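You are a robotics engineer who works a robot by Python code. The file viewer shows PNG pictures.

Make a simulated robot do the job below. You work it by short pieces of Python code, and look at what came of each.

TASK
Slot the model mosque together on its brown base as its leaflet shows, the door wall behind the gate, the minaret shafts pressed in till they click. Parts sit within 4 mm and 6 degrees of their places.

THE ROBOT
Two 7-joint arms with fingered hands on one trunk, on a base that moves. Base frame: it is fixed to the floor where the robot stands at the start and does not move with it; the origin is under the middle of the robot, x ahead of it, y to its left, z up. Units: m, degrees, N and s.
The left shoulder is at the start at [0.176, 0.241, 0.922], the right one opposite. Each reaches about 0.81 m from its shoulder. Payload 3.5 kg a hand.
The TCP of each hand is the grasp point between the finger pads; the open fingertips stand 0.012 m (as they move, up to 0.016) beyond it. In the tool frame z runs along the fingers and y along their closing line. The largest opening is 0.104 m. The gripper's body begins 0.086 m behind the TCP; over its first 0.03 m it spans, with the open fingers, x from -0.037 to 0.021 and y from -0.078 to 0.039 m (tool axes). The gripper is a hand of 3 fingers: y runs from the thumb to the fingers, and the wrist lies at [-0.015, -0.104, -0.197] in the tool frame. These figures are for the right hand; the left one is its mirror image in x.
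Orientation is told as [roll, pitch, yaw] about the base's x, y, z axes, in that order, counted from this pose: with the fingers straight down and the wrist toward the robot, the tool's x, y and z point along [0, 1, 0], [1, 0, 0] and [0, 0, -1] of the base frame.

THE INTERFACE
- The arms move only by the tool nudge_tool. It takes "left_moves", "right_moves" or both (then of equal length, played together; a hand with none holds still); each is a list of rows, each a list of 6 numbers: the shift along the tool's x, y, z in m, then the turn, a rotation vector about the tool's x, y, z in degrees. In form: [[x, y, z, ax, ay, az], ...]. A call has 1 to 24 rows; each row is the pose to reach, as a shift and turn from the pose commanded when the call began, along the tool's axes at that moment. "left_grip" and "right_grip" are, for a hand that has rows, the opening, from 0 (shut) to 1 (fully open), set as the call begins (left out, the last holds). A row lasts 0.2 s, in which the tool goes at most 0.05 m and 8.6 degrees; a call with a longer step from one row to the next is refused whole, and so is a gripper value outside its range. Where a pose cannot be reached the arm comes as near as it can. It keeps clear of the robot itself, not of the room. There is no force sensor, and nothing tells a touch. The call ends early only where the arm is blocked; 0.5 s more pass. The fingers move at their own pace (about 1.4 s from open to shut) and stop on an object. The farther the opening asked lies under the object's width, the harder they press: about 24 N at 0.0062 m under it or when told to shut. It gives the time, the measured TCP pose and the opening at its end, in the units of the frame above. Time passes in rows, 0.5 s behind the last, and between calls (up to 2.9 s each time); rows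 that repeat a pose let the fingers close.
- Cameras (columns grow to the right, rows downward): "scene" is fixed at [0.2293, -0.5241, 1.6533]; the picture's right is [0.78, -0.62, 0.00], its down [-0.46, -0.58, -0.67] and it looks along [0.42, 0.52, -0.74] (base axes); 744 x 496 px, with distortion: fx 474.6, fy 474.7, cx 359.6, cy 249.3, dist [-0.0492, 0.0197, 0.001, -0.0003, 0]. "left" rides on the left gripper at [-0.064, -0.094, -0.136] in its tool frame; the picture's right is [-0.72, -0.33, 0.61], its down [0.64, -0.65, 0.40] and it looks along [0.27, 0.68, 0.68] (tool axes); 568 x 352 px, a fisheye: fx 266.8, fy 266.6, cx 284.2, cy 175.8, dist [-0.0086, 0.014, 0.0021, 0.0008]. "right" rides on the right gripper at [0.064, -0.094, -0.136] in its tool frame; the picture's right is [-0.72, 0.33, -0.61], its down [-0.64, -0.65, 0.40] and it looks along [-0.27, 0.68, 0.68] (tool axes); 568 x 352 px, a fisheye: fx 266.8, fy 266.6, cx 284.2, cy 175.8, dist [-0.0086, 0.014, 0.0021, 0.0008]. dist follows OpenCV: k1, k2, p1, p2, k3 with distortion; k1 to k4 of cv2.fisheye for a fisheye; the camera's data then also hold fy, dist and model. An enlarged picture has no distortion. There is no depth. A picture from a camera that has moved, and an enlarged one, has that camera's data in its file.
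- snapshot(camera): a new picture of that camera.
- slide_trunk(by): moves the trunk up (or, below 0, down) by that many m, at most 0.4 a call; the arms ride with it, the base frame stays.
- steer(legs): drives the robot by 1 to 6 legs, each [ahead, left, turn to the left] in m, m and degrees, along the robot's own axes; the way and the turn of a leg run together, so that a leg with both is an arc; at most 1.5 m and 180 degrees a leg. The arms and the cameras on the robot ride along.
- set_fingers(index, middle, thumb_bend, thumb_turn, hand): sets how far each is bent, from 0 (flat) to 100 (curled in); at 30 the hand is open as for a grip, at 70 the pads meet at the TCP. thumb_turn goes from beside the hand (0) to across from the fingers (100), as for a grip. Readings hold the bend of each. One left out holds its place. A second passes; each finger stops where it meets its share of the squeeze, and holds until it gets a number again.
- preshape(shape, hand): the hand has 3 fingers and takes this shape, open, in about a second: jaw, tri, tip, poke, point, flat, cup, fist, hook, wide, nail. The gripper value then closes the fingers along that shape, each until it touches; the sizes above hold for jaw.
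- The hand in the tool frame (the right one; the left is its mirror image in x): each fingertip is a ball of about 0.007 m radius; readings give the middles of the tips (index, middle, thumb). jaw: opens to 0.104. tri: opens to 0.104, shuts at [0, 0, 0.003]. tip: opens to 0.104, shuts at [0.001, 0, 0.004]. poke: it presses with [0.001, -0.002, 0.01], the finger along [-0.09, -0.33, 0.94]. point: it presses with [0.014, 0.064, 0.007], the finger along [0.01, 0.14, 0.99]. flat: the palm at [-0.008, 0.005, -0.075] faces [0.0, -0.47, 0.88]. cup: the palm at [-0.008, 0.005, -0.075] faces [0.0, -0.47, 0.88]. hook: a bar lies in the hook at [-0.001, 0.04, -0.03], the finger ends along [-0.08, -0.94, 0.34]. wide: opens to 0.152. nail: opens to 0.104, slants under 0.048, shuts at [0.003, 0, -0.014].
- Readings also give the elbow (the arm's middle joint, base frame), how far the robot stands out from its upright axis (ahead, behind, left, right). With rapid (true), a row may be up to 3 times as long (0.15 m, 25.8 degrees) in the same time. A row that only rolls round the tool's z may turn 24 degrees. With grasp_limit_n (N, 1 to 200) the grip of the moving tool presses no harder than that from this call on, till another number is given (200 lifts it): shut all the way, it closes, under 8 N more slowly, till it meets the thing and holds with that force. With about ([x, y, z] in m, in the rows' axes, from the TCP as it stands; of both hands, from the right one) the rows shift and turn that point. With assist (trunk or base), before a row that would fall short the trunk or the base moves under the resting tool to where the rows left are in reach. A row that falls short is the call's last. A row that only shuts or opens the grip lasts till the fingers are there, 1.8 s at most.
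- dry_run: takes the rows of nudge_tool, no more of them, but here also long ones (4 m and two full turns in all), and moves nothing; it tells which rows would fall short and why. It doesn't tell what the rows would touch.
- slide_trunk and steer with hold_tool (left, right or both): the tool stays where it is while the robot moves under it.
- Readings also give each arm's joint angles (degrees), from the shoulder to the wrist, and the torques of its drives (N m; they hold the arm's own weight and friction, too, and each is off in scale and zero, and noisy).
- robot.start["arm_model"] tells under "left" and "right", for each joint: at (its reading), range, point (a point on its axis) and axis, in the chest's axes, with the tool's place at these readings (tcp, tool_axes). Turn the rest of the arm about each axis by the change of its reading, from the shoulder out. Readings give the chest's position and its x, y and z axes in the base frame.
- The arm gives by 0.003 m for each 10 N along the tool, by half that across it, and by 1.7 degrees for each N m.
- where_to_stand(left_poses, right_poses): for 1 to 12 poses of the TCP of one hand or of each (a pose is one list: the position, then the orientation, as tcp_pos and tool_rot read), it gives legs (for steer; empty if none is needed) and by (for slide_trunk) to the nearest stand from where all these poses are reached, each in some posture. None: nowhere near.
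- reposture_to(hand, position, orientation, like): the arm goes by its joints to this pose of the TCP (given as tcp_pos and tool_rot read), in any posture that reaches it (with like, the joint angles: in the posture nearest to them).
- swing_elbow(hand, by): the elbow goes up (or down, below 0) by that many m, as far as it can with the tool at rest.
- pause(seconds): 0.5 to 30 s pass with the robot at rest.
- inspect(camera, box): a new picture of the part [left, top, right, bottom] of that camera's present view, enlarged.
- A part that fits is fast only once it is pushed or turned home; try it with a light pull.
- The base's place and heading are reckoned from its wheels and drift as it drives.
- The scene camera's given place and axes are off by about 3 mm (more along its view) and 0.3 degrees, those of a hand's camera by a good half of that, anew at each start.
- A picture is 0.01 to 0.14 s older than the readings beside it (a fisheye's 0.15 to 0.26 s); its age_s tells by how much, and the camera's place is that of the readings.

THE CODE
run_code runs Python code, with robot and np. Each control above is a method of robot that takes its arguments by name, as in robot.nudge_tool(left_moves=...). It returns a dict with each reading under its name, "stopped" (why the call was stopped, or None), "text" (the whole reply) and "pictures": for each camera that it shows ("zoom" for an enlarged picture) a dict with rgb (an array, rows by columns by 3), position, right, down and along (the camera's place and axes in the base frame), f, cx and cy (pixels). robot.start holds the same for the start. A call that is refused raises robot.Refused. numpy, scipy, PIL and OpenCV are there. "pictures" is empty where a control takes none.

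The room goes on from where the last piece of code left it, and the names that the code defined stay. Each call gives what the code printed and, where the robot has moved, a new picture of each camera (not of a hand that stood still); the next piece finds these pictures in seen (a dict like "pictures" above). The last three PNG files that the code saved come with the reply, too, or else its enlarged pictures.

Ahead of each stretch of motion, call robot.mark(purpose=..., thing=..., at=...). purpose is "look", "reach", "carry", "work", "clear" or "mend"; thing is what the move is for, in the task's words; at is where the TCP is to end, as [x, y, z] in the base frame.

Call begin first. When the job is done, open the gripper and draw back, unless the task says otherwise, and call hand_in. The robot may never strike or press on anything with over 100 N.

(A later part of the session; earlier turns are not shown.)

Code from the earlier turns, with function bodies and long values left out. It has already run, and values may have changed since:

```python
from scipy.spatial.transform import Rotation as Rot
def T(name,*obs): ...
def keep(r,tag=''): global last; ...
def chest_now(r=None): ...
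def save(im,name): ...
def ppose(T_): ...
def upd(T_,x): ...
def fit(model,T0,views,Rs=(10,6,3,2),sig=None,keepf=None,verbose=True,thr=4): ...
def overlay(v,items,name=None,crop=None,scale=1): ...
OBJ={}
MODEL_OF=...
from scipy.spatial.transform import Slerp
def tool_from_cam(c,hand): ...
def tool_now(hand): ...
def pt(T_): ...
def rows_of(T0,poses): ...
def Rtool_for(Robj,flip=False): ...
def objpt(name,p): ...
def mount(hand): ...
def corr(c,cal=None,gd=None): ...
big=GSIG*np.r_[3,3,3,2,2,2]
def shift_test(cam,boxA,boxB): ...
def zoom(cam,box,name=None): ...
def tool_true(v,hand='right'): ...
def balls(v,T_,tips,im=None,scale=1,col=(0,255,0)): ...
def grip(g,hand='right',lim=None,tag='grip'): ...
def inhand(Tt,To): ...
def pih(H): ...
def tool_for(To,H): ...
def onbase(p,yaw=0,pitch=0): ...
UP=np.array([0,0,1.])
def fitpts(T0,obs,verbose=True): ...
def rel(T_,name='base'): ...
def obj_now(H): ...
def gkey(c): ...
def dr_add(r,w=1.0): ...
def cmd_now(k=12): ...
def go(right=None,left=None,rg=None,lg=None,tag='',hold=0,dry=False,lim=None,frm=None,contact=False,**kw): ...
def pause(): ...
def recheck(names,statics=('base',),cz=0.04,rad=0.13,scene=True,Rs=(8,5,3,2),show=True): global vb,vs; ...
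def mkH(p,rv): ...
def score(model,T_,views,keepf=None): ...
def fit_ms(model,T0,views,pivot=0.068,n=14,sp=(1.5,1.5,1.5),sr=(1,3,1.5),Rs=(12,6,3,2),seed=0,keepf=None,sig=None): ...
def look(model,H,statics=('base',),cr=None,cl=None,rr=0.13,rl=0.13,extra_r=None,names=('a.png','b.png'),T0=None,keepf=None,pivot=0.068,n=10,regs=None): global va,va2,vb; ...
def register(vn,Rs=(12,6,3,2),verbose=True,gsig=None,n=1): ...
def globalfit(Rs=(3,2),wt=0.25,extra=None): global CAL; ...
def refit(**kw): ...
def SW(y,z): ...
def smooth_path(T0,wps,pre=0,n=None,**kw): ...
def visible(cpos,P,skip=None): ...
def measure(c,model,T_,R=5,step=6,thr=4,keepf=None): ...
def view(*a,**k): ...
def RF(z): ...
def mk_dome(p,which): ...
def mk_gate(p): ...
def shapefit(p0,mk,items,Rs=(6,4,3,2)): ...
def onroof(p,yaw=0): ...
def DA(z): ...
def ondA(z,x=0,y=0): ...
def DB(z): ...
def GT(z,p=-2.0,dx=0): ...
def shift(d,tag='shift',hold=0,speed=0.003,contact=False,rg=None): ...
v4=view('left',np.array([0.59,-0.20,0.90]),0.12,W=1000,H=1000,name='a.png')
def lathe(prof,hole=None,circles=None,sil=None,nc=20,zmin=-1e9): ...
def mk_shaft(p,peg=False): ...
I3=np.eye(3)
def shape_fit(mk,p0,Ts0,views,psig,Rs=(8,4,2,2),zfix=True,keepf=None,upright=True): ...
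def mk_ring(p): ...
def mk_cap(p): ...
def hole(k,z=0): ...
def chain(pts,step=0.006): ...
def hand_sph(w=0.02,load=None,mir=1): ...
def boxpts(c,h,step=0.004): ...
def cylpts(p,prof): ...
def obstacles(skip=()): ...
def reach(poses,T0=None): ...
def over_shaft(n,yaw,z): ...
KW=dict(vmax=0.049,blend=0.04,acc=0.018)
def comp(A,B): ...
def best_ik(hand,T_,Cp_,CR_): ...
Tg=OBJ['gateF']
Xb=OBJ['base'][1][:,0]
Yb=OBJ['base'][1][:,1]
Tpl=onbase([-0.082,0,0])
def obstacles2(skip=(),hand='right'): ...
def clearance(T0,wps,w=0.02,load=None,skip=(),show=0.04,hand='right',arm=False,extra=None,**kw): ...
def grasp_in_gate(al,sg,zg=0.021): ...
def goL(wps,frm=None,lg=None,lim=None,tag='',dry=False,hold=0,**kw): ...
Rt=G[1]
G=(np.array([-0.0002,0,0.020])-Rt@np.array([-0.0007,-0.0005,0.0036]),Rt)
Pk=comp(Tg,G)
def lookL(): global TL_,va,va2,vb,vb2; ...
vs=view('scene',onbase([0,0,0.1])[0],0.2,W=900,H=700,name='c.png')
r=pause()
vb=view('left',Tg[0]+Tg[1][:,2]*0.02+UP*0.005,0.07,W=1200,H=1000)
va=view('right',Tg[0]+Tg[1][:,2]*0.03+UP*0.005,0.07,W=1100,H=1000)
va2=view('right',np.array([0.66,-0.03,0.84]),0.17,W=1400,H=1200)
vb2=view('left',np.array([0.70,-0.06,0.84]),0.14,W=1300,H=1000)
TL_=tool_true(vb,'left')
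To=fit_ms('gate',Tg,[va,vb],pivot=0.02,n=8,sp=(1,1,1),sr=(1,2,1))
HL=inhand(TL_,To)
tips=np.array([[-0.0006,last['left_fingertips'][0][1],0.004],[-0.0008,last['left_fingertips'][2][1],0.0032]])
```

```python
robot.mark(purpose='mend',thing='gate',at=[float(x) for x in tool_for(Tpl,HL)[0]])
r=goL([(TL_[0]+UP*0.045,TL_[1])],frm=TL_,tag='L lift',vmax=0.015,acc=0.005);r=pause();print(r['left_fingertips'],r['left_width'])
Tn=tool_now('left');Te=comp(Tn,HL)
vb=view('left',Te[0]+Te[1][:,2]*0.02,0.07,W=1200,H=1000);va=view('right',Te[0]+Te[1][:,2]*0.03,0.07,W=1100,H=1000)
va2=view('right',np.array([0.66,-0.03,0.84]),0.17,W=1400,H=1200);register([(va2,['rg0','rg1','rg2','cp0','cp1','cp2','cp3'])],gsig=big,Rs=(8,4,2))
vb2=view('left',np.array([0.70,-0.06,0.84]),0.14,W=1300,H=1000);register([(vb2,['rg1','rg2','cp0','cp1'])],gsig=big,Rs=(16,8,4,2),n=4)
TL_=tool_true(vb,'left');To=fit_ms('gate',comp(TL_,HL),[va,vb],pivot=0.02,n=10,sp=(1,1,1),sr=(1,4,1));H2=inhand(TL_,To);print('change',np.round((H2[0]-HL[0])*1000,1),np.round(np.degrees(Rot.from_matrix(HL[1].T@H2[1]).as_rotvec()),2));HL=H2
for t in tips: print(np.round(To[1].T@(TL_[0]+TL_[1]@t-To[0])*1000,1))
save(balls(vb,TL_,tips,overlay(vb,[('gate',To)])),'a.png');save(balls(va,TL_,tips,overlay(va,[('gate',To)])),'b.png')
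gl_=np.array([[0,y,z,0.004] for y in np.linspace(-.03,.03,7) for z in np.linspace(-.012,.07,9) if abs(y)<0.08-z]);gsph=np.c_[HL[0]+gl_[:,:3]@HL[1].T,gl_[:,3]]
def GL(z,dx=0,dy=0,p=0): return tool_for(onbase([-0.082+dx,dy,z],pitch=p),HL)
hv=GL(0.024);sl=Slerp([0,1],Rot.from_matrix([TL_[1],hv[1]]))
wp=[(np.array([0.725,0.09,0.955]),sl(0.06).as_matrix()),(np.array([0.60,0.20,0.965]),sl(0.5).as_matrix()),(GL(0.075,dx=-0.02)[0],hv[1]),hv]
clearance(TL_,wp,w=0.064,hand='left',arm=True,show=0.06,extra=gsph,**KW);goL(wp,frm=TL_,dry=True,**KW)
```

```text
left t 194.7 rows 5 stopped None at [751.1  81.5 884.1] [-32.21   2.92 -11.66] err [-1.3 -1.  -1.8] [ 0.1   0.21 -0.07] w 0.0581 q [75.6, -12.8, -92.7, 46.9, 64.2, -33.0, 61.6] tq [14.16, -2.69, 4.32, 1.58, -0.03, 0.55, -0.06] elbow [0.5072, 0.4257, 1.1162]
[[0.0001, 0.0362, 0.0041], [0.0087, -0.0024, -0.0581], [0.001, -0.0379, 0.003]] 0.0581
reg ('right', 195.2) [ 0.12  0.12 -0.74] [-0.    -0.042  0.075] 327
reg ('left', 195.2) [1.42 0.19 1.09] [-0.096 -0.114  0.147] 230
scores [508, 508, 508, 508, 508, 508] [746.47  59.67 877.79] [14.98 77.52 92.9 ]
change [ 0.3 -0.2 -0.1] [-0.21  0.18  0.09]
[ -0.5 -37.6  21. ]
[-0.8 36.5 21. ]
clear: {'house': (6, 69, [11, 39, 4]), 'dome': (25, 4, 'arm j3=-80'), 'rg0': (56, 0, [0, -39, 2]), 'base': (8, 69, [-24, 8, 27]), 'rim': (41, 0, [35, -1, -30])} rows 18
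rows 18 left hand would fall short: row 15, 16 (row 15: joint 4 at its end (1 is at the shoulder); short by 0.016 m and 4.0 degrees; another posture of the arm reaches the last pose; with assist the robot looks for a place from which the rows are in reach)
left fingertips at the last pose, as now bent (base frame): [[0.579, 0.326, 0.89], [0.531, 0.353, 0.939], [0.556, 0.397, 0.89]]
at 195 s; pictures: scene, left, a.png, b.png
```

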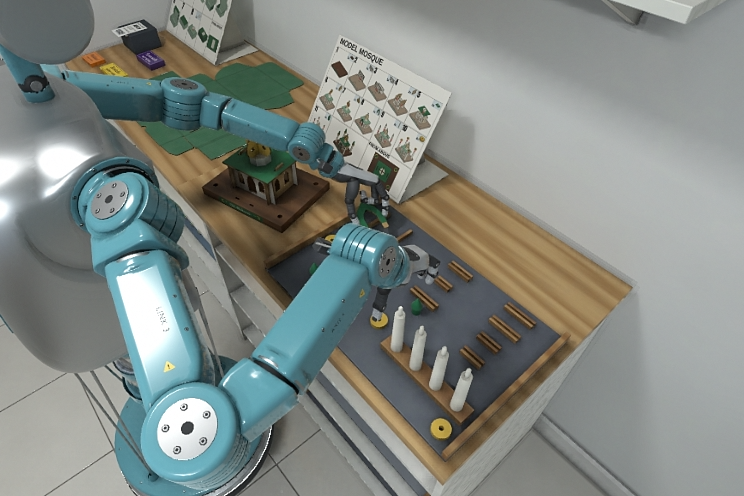

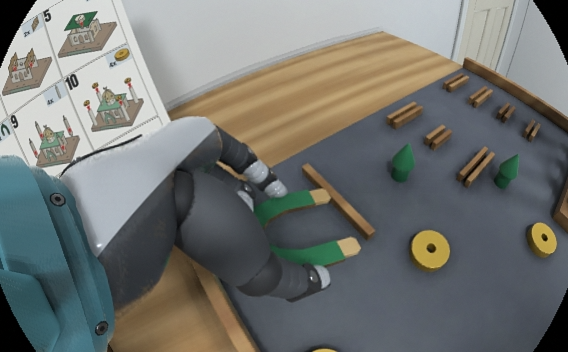

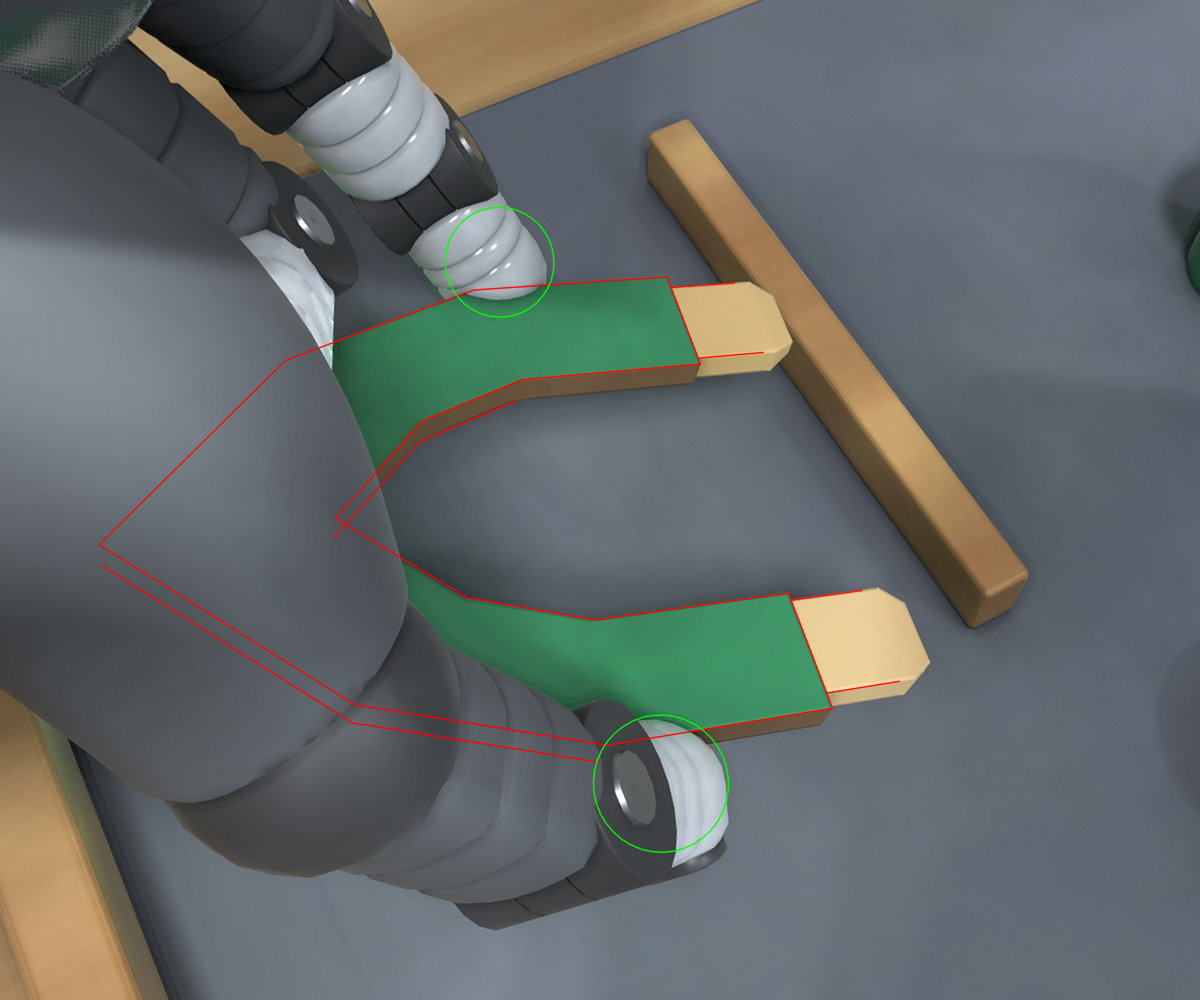

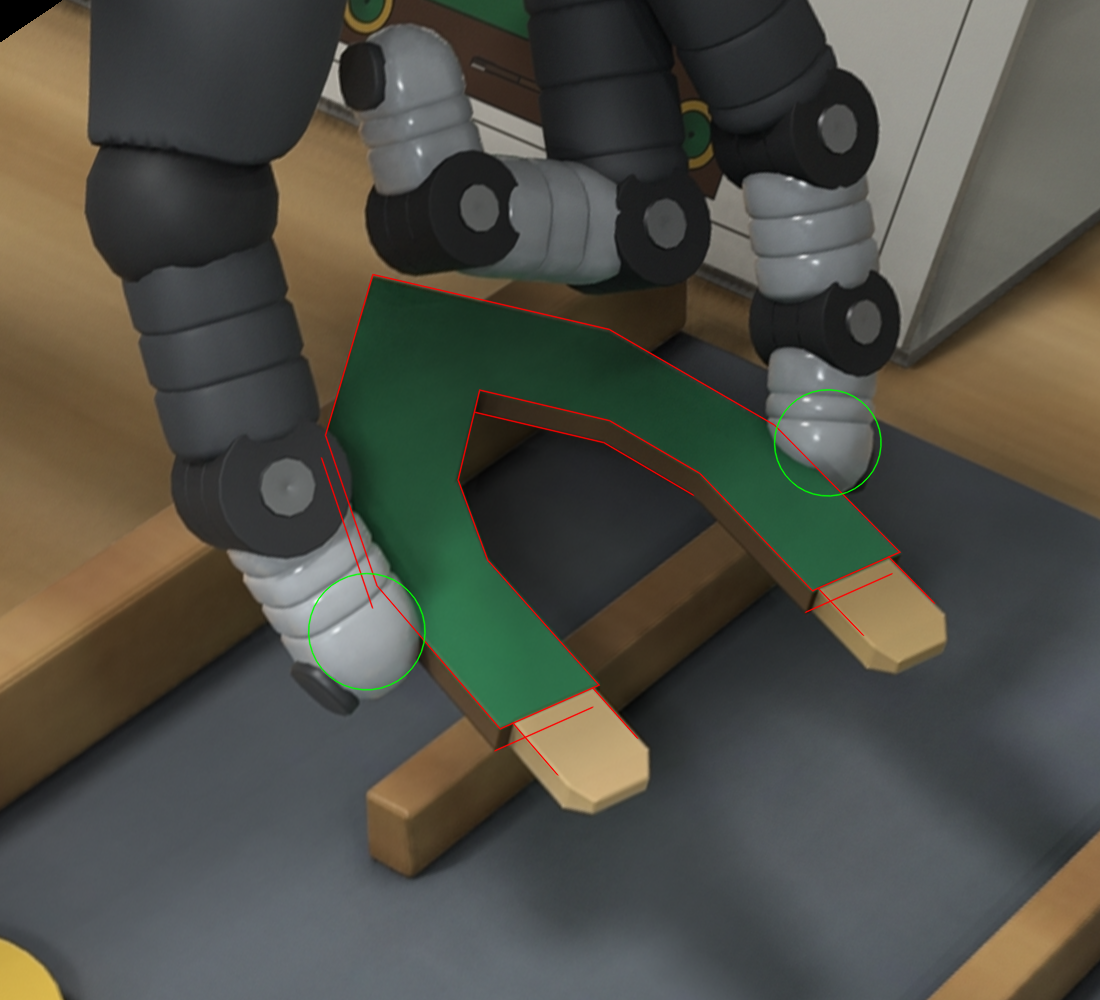

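```python
hv=GL(0.022,dx=-0.001);sl=Slerp([0,1],Rot.from_matrix([TL_[1],hv[1]]))
wp=[(np.array([0.725,0.09,0.955]),sl(0.06).as_matrix()),(np.array([0.61,0.18,0.96]),sl(0.5).as_matrix()),(GL(0.045,dx=-0.016,dy=-0.06)[0],sl(0.92).as_matrix()),(hv[0],hv[1],0.02)]
clearance(TL_,wp,w=0.064,hand='left',arm=True,show=0.06,extra=gsph,**KW)
d=robot.dry_run(left_moves=rows_of(TL_,smooth_path(TL_,wp,**KW)+[GL(0)]))['text'];print(d)
for z in(0.022,0): print(best_ik('left',GL(z),*chest_now()))
save(v4['rgb'][:20,:20],'a.png')
```

```text
clear: {'house': (6, 69, [11, 39, 4]), 'dome': (25, 4, 'arm j3=-80'), 'rg0': (56, 0, [0, -39, 2]), 'base': (6, 69, [-24, 8, 27]), 'rim': (41, 0, [35, -1, -30])} rows 19
every row is in reach
left fingertips at the last pose, as now bent (base frame): [[0.579, 0.326, 0.866], [0.531, 0.352, 0.915], [0.556, 0.397, 0.866]]
(17, 6, [97, 24, -140, 138, -12, -73, 57], [0.5, 0.63, 1.2])
(17, 10, [88, 29, -135, 134, -15, -71, 50], [0.48, 0.65, 1.16])
at 195 s; pictures: scene, a.png
```

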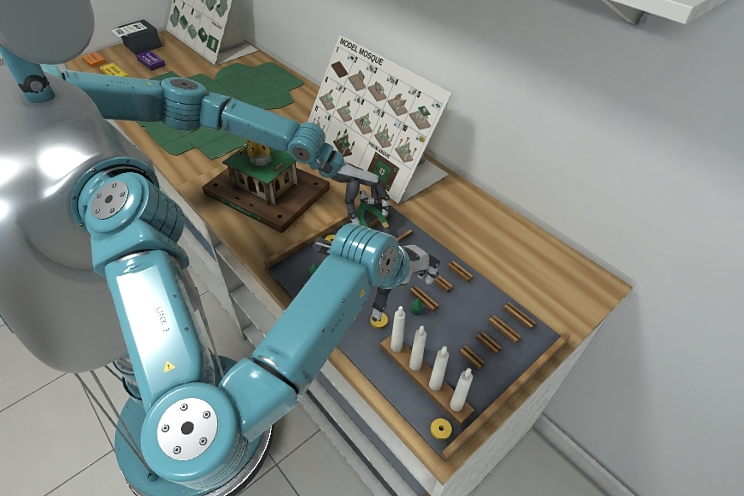

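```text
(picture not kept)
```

```python
r=goL(wp,frm=TL_,tag='L carry gate',**KW);r=pause()
def lookG(show=True):
    global vb,vs,vb2,TL_,HL,To
    Tn=tool_now('left');Te=comp(Tn,HL)
    vb=view('left',onbase([-0.082,0,0.012])[0],0.075,W=1200,H=1000)
    vb2=view('left',onbase([-0.06,0.0,0.03])[0],0.16,W=1300,H=1100)
    register([(vb2,['base','doorP','roofP'])],gsig=big,Rs=(12,6,3,2),n=4)
    vs=view('scene',onbase([-0.082,0,0.03])[0],0.07,W=900,H=800)
    TL_=tool_true(vb,'left');Ta=fit_ms('gate',comp(TL_,HL),[vb],pivot=0.02,n=8,sp=(1,1,1),sr=(1,3,1));print('own rel',*ppose(rel(Ta)))
    To=fit('gate',Ta,[vb,vs],Rs=(5,3,2));print('both rel',*ppose(rel(To)))
    H2=inhand(TL_,To);print('change',np.round((H2[0]-HL[0])*1000,1),np.round(np.degrees(Rot.from_matrix(HL[1].T@H2[1]).as_rotvec()),2));HL=H2
    print('tab ends',[np.round(rel((To[0]+To[1]@np.array([0,y,-0.013]),I3))[0]*1000,2) for y in(-.0245,.0245)])
    overlay(vb,[('gate',To),('base',OBJ['base'],(0,255,0))],'a.png');overlay(vs,[('gate',To),('base',OBJ['base'],(0,255,0))],'b.png');overlay(vb2,[(MODEL_OF[n],OBJ[n]) for n in['base','doorP','roofP']],'c.png')
lookG()
```

```text
left t 199.5 rows 19 stopped None at [564.3 359.7 890.1] [ 45.3   -0.23 -72.6 ] err [2.8 2.9 1.3] [-0.24  0.36 -0.27] w 0.0593 q [89.0, 32.8, -130.8, 137.7, -10.8, -69.5, 45.5] tq [9.76, -0.41, 3.79, 2.09, -0.58, -0.2, 0.05] elbow [0.4712, 0.6643, 1.1657]
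reg ('left', 200.0) [-0.06 -2.28 -0.21] [-0.09   0.005  0.009] 520
scores [270, 270, 270, 270, 270, 270] [564.73 359.93 866.48] [ 1.17  0.75 19.06]
own rel [-83.48   1.    22.34] [1.18 0.74 1.13]
gate [565.55 359.68 866.17] [ 1.14  0.83 18.71] [(296, 271, 0.23), (172, 94, 0.87)]
both rel [-82.78   0.51  22.03] [1.14 0.82 0.77]
change [-0.3 -0.2 -0.6] [1.14 0.46 0.87]
tab ends [array([-82.64, -23.73,   8.54]), array([-83.29,  25.26,   9.52])]
at 200 s; pictures: scene, left, a.png, b.png, c.png
```

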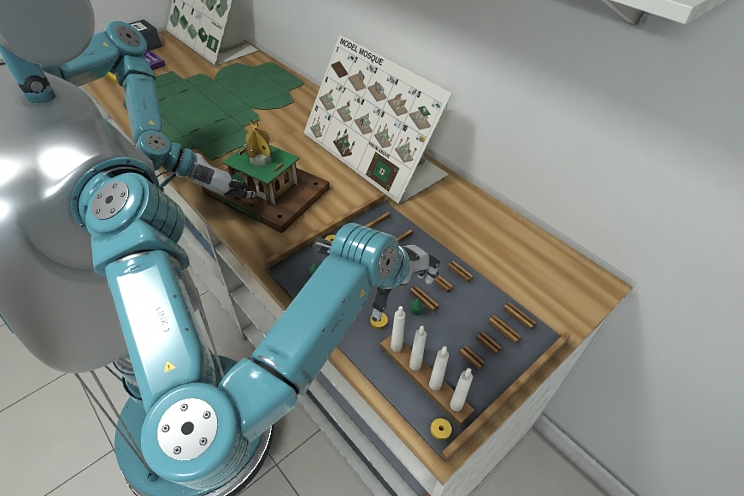

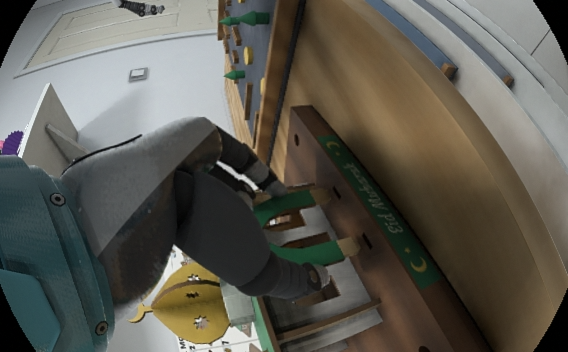

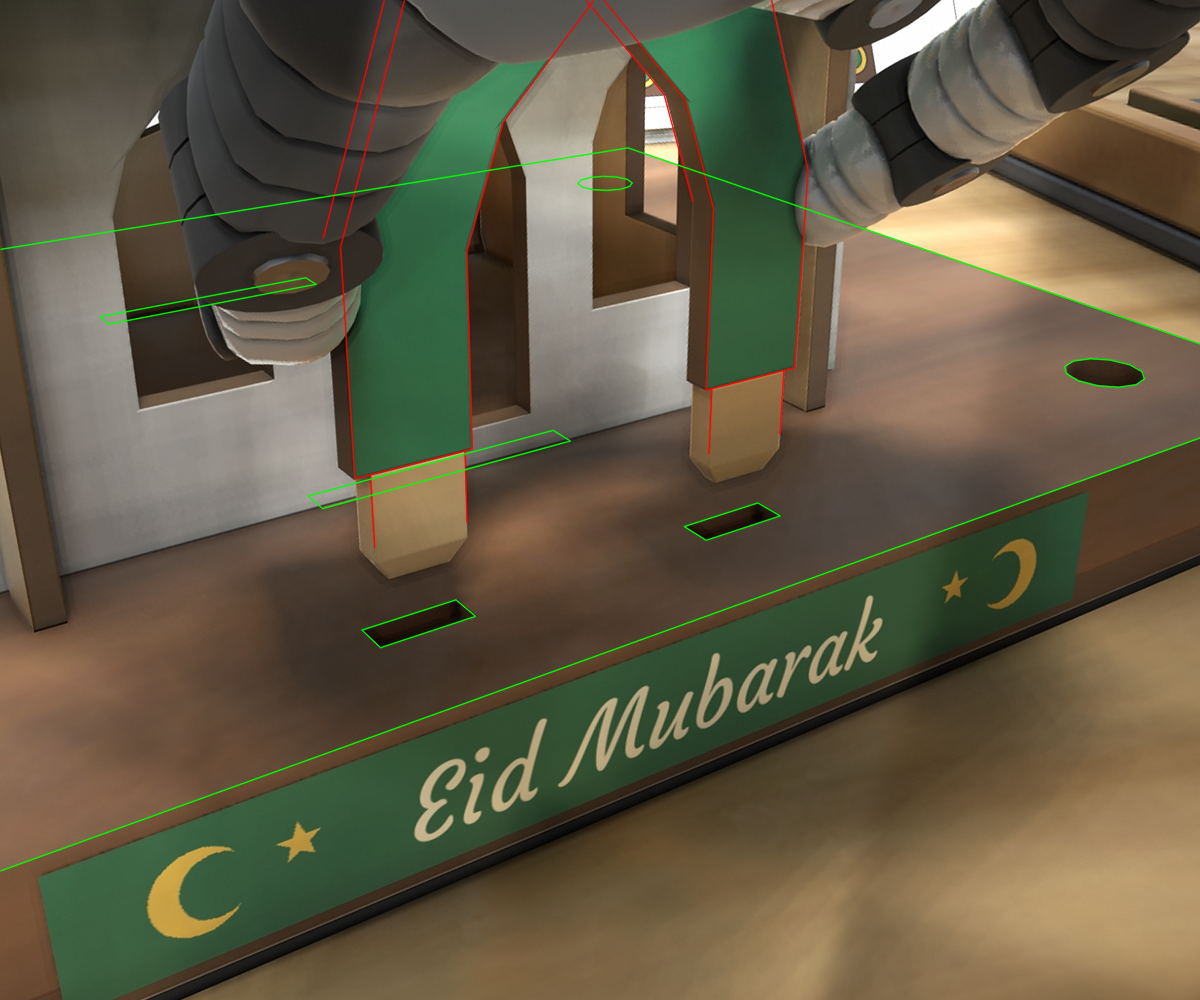

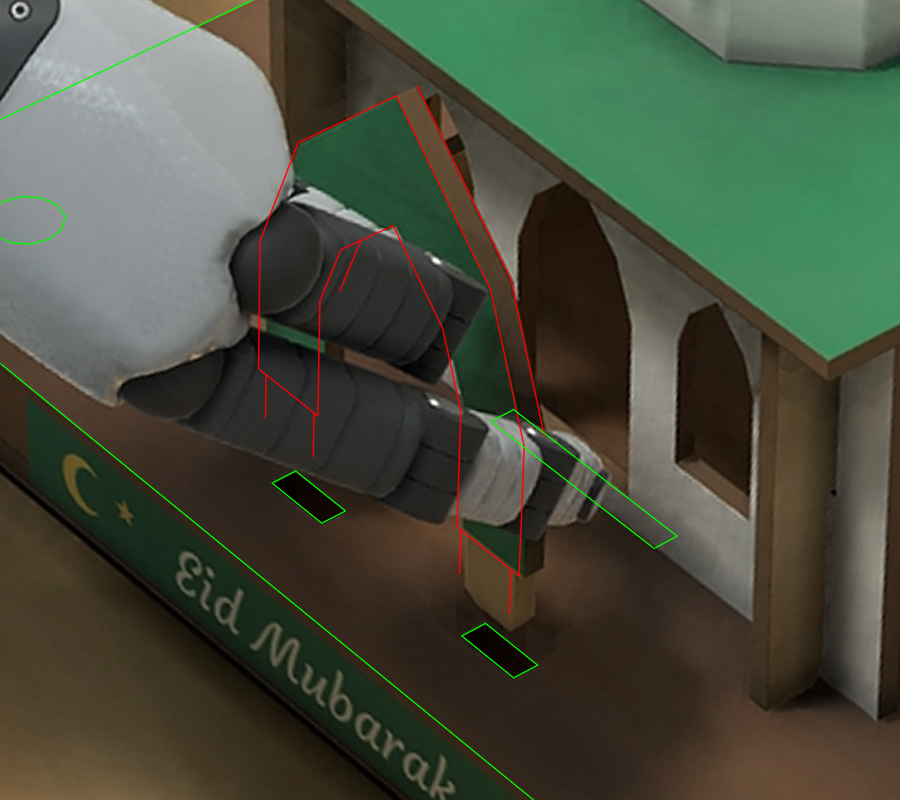

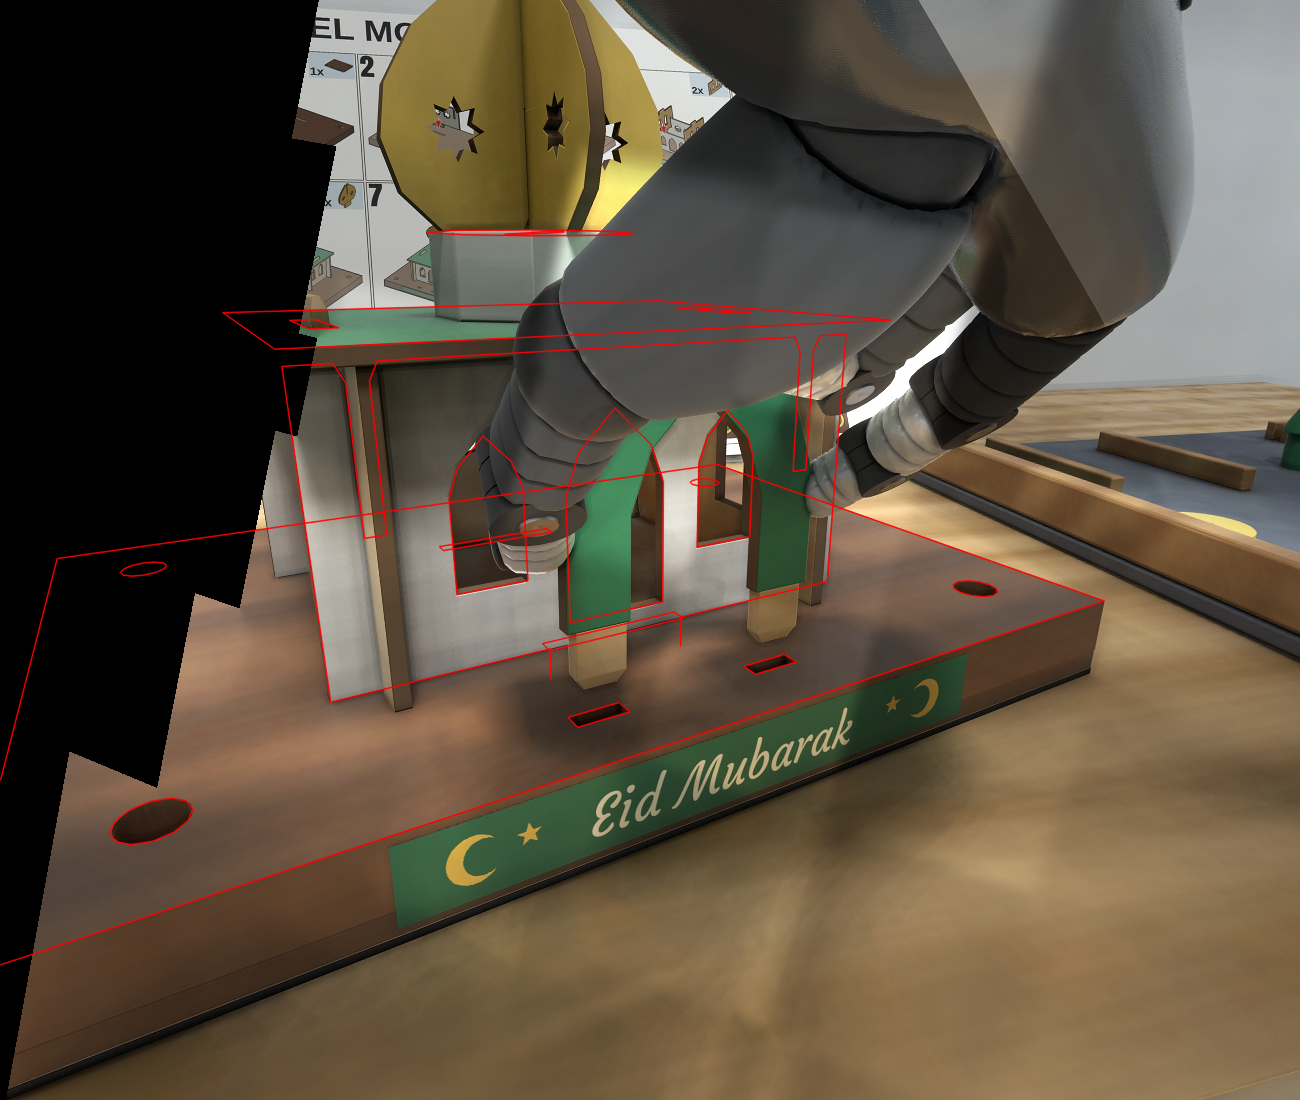

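```python
r=goL([GL(0.0148)],frm=TL_,tag='L align',vmax=0.004,acc=0.003,wmax=2);r=pause();lookG()
vz=view('left',onbase([-0.082,0,0.003])[0],0.04,W=1300,H=700,name='c.png')
```

```text
left t 200.7 rows 2 stopped None at [564.  359.3 880.9] [ 46.23  -1.58 -73.2 ] err [-0.6 -0.8 -2.1] [-0.21 -0.16  0.11] w 0.0593 q [85.0, 35.1, -129.4, 136.5, -15.2, -67.8, 43.7] tq [8.62, 0.56, 3.5, 2.99, -0.72, -0.26, 0.02] elbow [0.4635, 0.674, 1.1514]
reg ('left', 201.2) [ 0.62 -1.27  1.31] [-0.055 -0.012  0.047] 507
scores [261, 260, 260, 260, 260, 260] [564.51 360.54 858.92] [-0.37 -0.24 18.88]
own rel [-83.5    1.65  14.78] [-0.36 -0.24  0.94]
gate [564.73 360.49 858.97] [-0.13 -0.01 18.77] [(293, 253, 0.24), (47, 20, 1.3)]
both rel [-83.3    1.54  14.83] [-0.12 -0.02  0.83]
change [-0.5 -0.8 -1.3] [0.09 0.1  0.68]
tab ends [array([-82.94, -22.99,   1.88]), array([-83.65,  26.01,   1.78])]
at 201 s; pictures: scene, left, a.png, b.png, c.png
```

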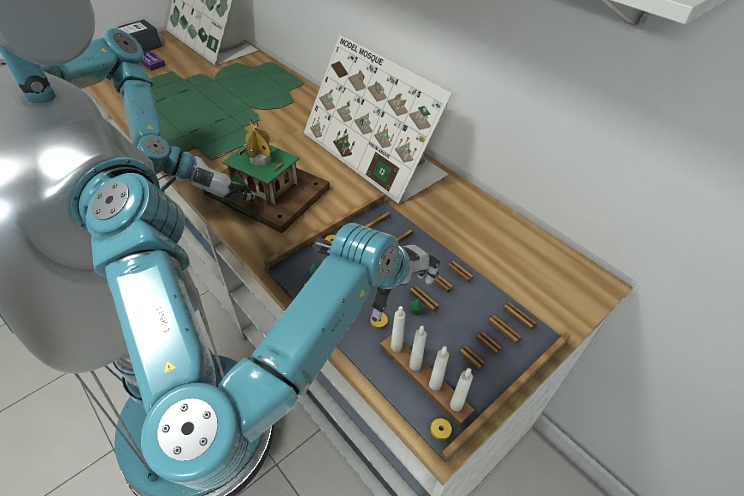

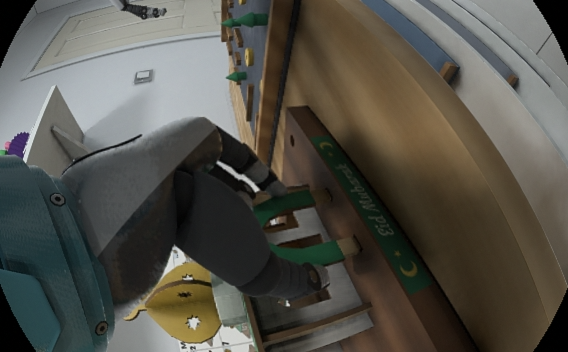

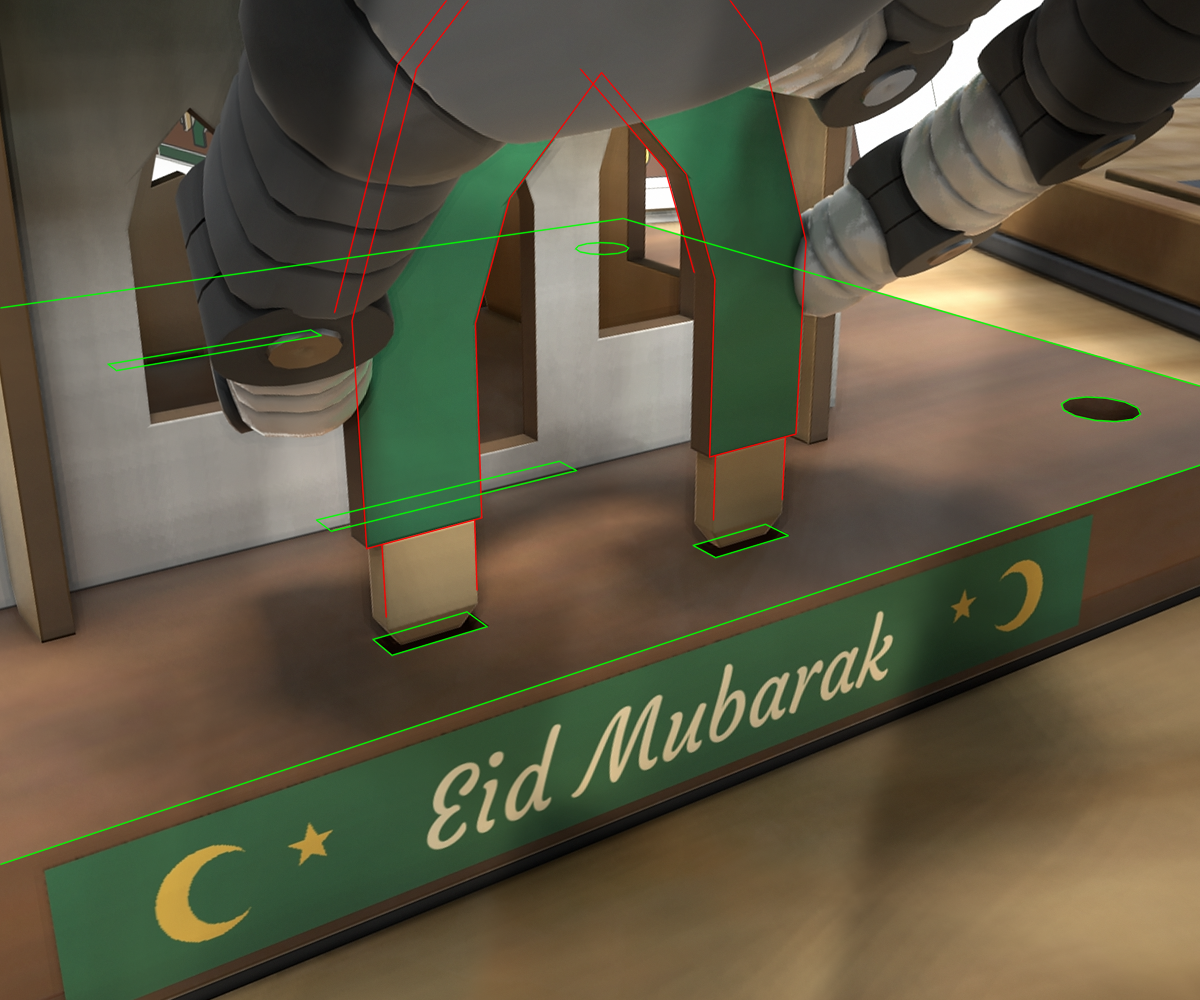

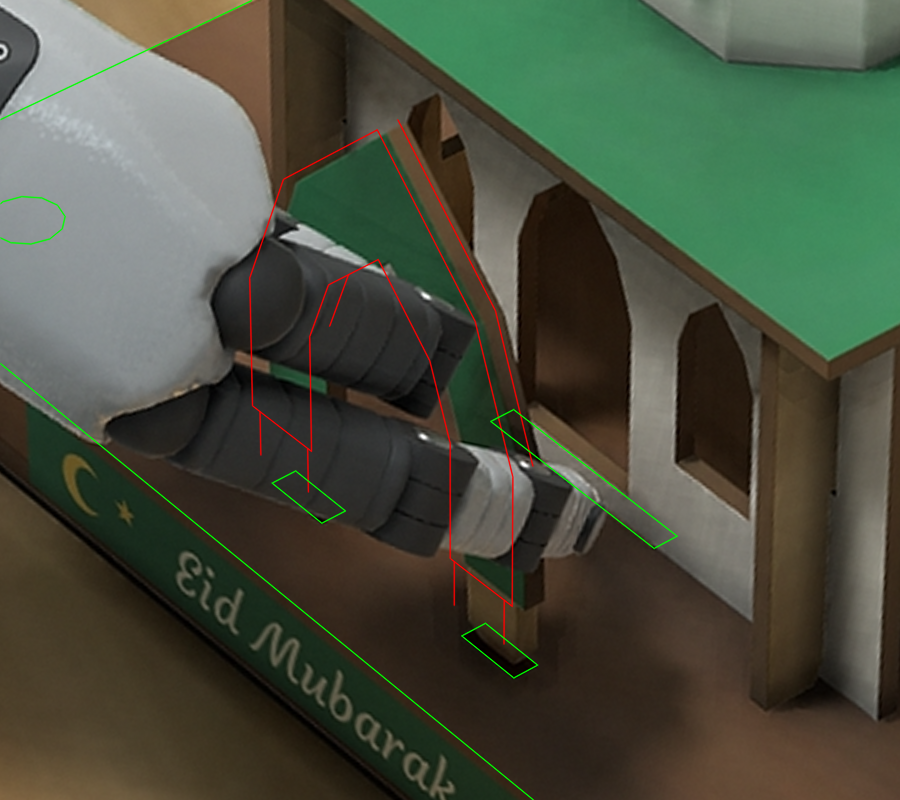

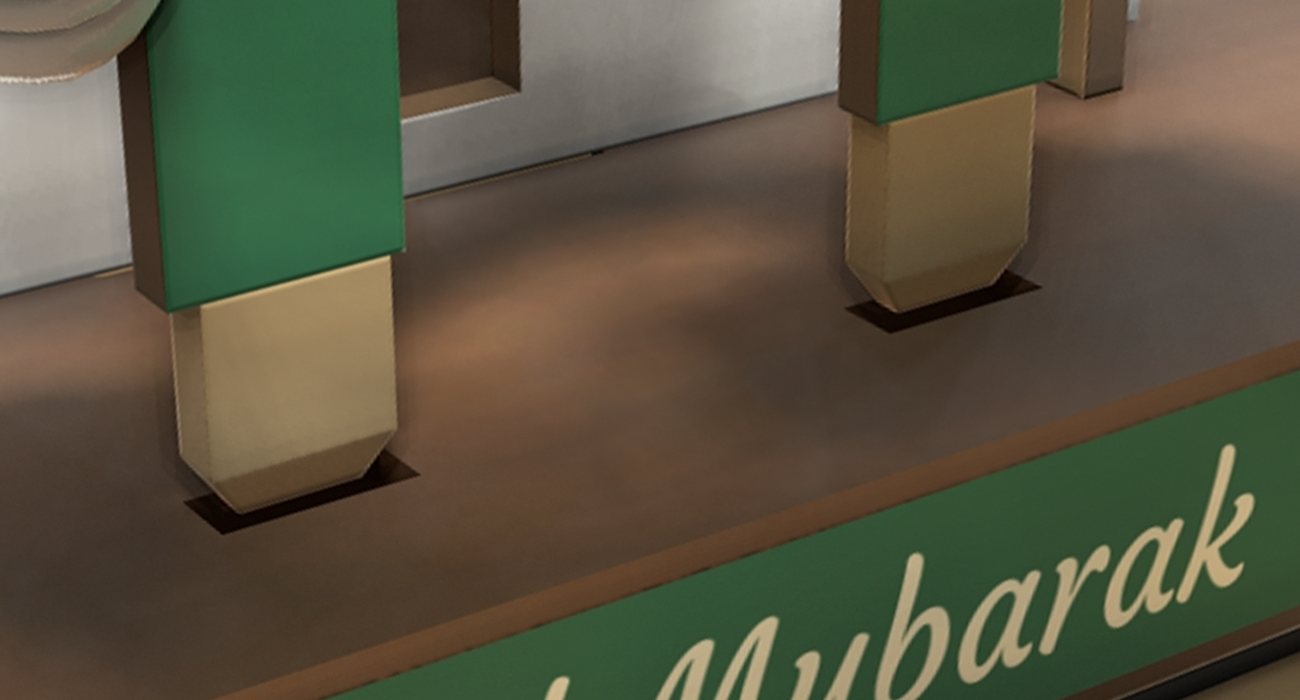

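```python
los=To[0]-corr(vb)['position'];los/=np.linalg.norm(los);out=[]
for s_ in(0.001,0.002,0.003):
    Tq=fit('gate',(To[0]+los*s_,To[1]),[vb,vs,vs],Rs=(5,3,2),verbose=False);out.append((score('gate',Tq,[vb,vs,vs]),Tq));print(round(out[-1][0]),*ppose(rel(Tq)))
To=max(out,key=lambda t:t[0])[1];HL=inhand(TL_,To)
print('tab ends',[np.round(rel((To[0]+To[1]@np.array([0,y,-0.013]),I3))[0]*1000,2) for y in(-.0245,.0245)])
overlay(vb,[('gate',To),('base',OBJ['base'],(0,255,0))],'a.png',crop=None);overlay(vs,[('gate',To),('base',OBJ['base'],(0,255,0))],'b.png');
```

```text
571 [-81.42   0.22  14.1 ] [-0.65 -0.62 -0.25]
573 [-81.41   0.21  14.09] [-0.66 -0.62 -0.28]
431 [-81.4    0.21  14.18] [-0.28 -0.15 -0.27]
tab ends [array([-81.39, -24.43,   1.38]), array([-81.15,  24.56,   0.81])]
at 201 s; pictures: a.png, b.png
```

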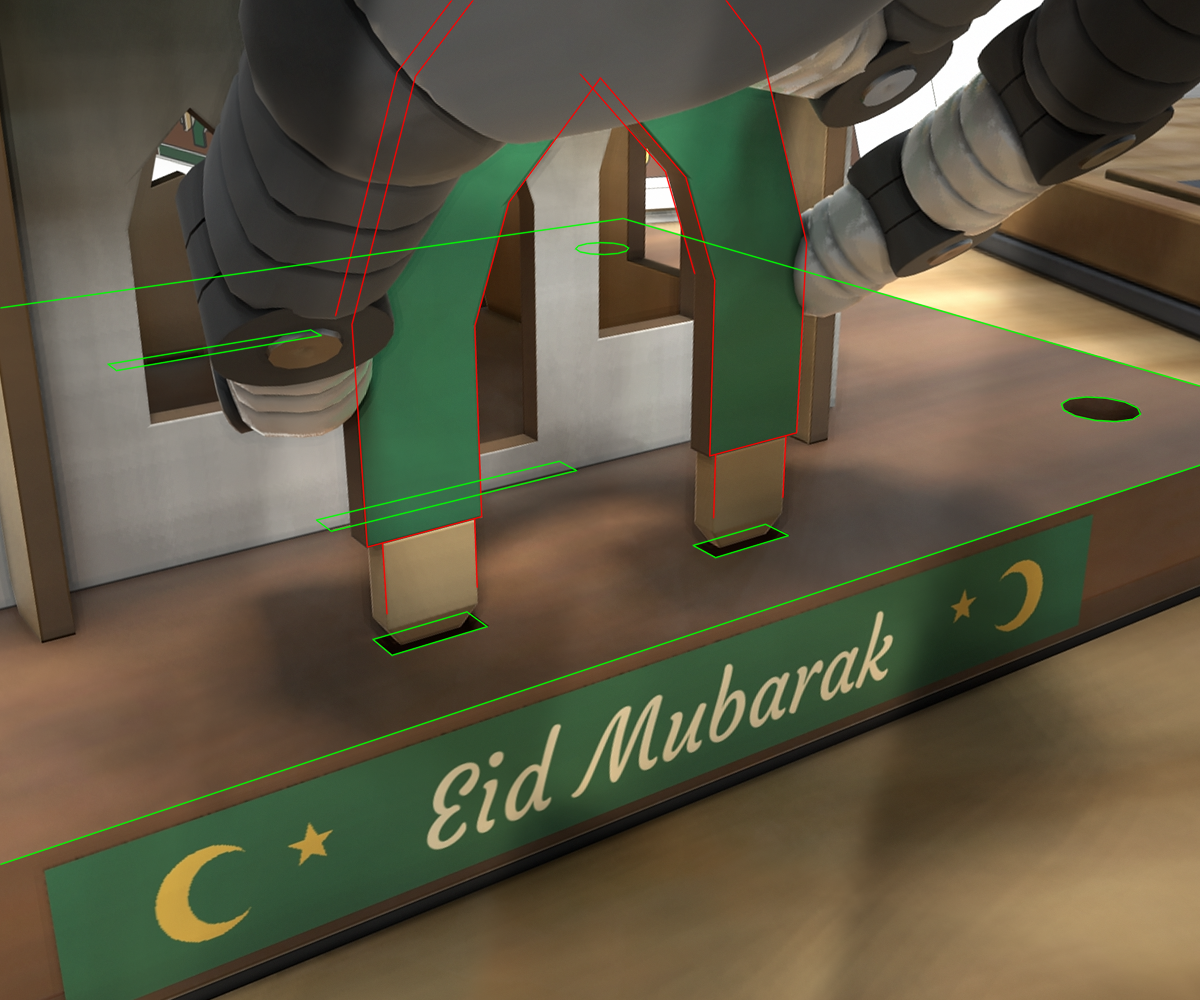

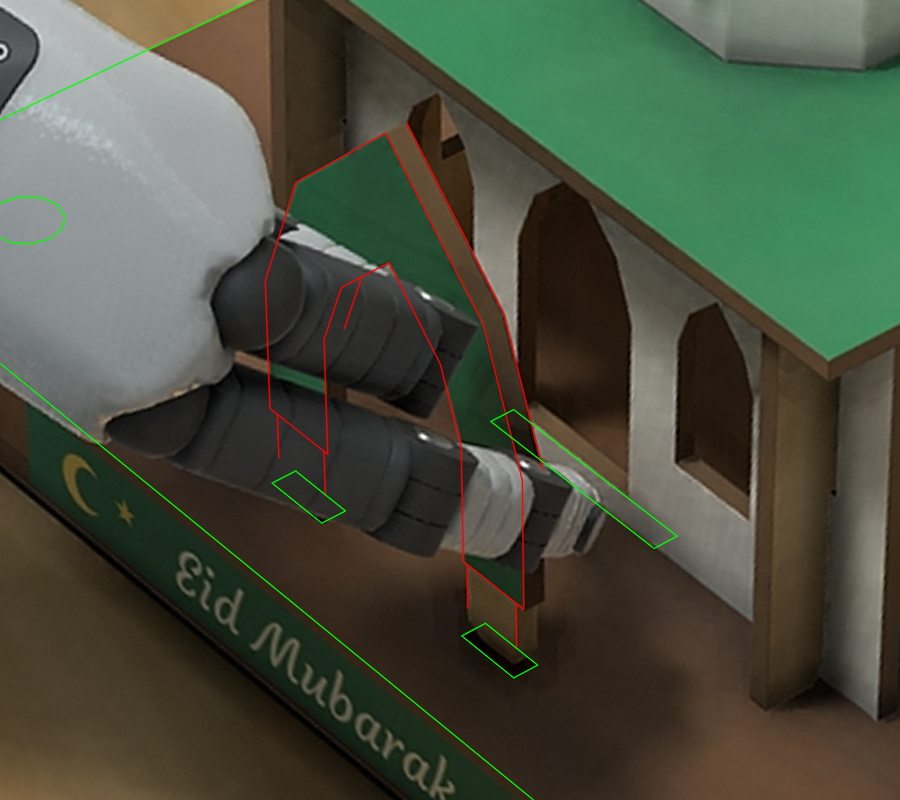

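```python
Tn=tool_now('left');p1=Tn[0]-Xb*0.0007-Yb*0.0002-UP*0.0008
r=goL([(p1,Tn[1]),(p1-UP*0.0042,Tn[1])],frm=Tn,tag='L enter',vmax=0.0016,acc=0.002,blend=0.001);r=pause()
vz=view('left',onbase([-0.082,0,0.003])[0],0.045,W=1300,H=800,name='a.png');vs=view('scene',onbase([-0.082,0,0.03])[0],0.07,W=900,H=800,name='b.png')
```

```text
left t 202.3 rows 4 stopped None at [562.9 358.3 877.7] [ 46.29  -1.61 -73.19] err [-0.1 -0.9  1.8] [-0.02 -0.06  0.01] w 0.0593 q [80.5, 36.8, -125.8, 135.6, -15.8, -67.0, 40.1] tq [8.71, -0.21, 3.87, 2.82, -0.72, -0.06, 0.04] elbow [0.45, 0.6788, 1.1329]
at 203 s; pictures: scene, left, a.png, b.png
```

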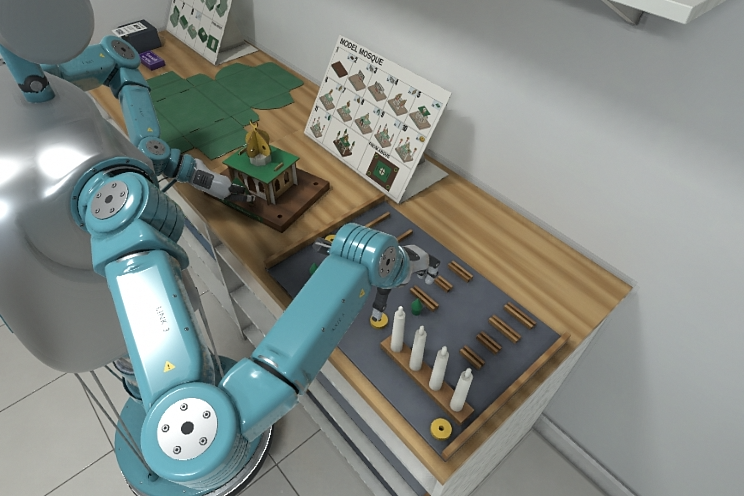

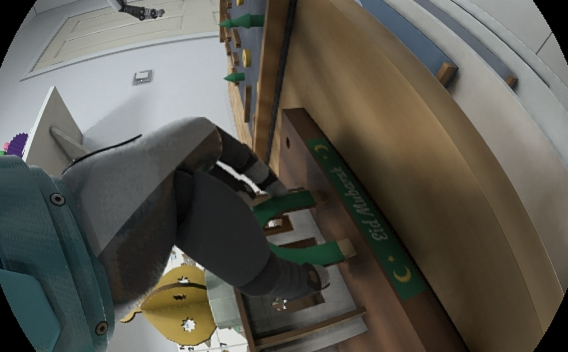

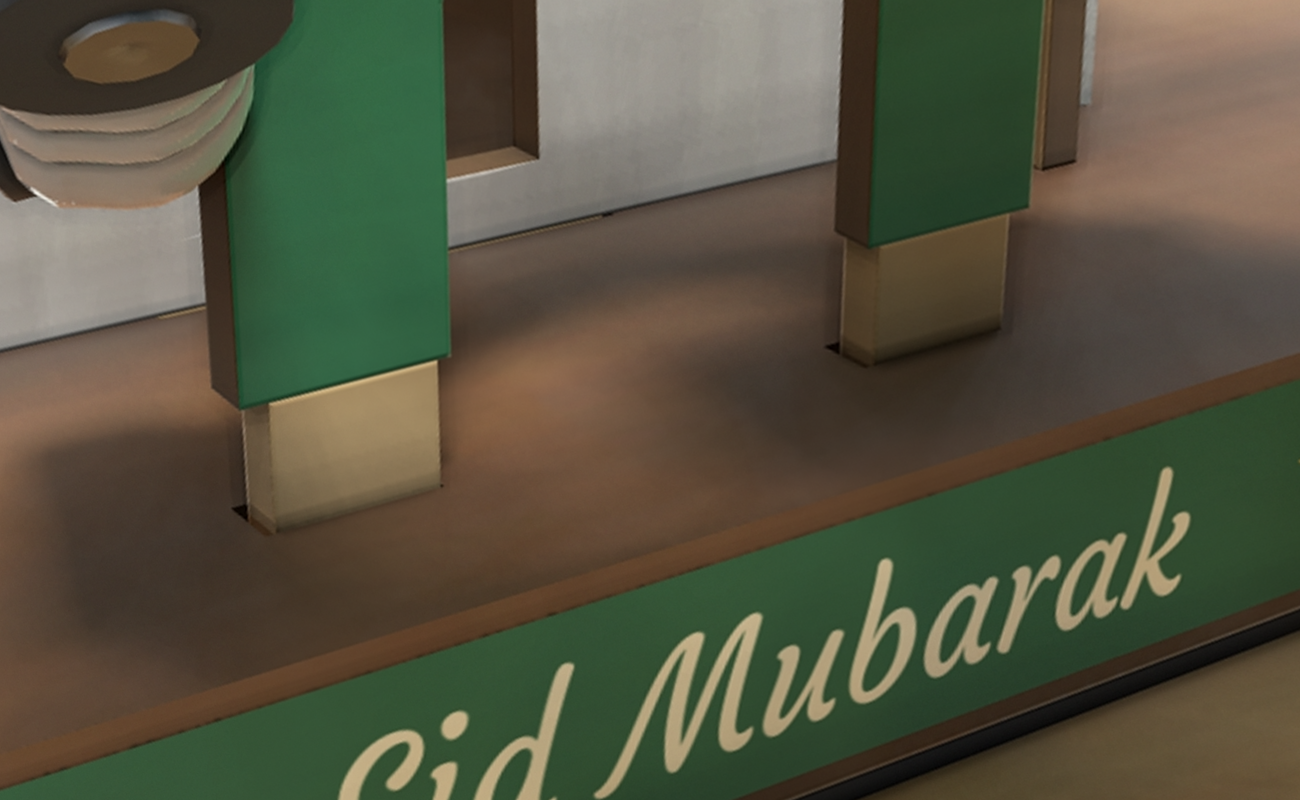

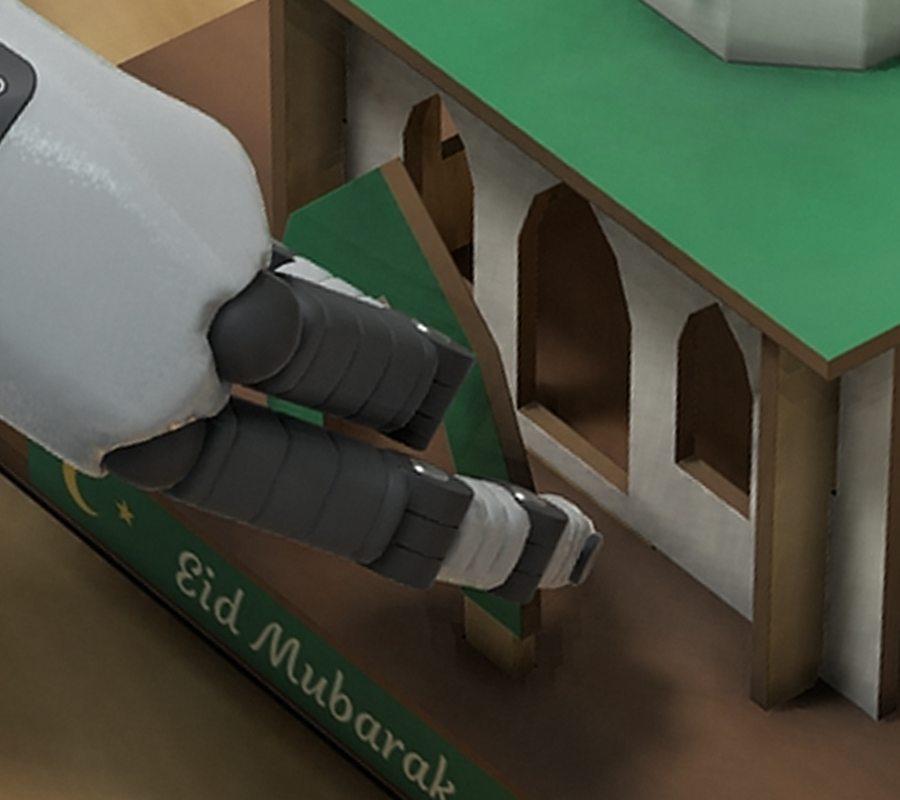

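```python
Tn=tool_now('left')
r=goL([(Tn[0]+Xb*0.0005+Yb*0.0003-UP*0.0090,Tn[1])],frm=Tn,tag='L seat',vmax=0.003,acc=0.003);r=pause()
vz=view('left',onbase([-0.082,0,0.003])[0],0.045,W=1300,H=800,name='c.png')
def lookG2():
    global vb,vs,vb2,TL_,HL,To
    vb=view('left',onbase([-0.082,0,0.012])[0],0.075,W=1200,H=1000);vb2=view('left',onbase([-0.06,0.0,0.03])[0],0.16,W=1300,H=1100)
    register([(vb2,['base','doorP','roofP'])],gsig=big,Rs=(12,6,3,2),n=4);vs=view('scene',onbase([-0.082,0,0.03])[0],0.07,W=900,H=800)
    TL_=tool_true(vb,'left');To=fit_ms('gate',onbase([-0.082,0,0]),[vb,vs,vs],pivot=0.0,n=8,sp=(.5,.5,.5),sr=(1,2,.5),Rs=(6,3,2));print('rel',*ppose(rel(To)))
    overlay(vb,[('gate',To),('base',OBJ['base'],(0,255,0))],'a.png');overlay(vs,[('gate',To),('base',OBJ['base'],(0,255,0))],'b.png')
lookG2()
```

```text
left t 204.1 rows 4 stopped None at [563.7 360.4 868.8] [ 46.3   -1.53 -73.22] err [0.6 1.7 0.2] [ 0.09 -0.03 -0.  ] w 0.0593 q [79.3, 36.8, -126.1, 134.2, -17.2, -66.2, 40.5] tq [9.39, 1.01, 3.79, 2.76, -0.66, -0.14, 0.01] elbow [0.4496, 0.6772, 1.1275]
reg ('left', 204.6) [-0.29 -2.51  0.1 ] [-0.104  0.052  0.048] 467
scores [517, 508, 504, 485, 292, 277] [566.06 359.62 844.87] [-0.4  -0.71 17.75]
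rel [-82.3    0.3    0.73] [-0.39 -0.72 -0.19]
at 205 s; pictures: scene, left, c.png, a.png, b.png
```

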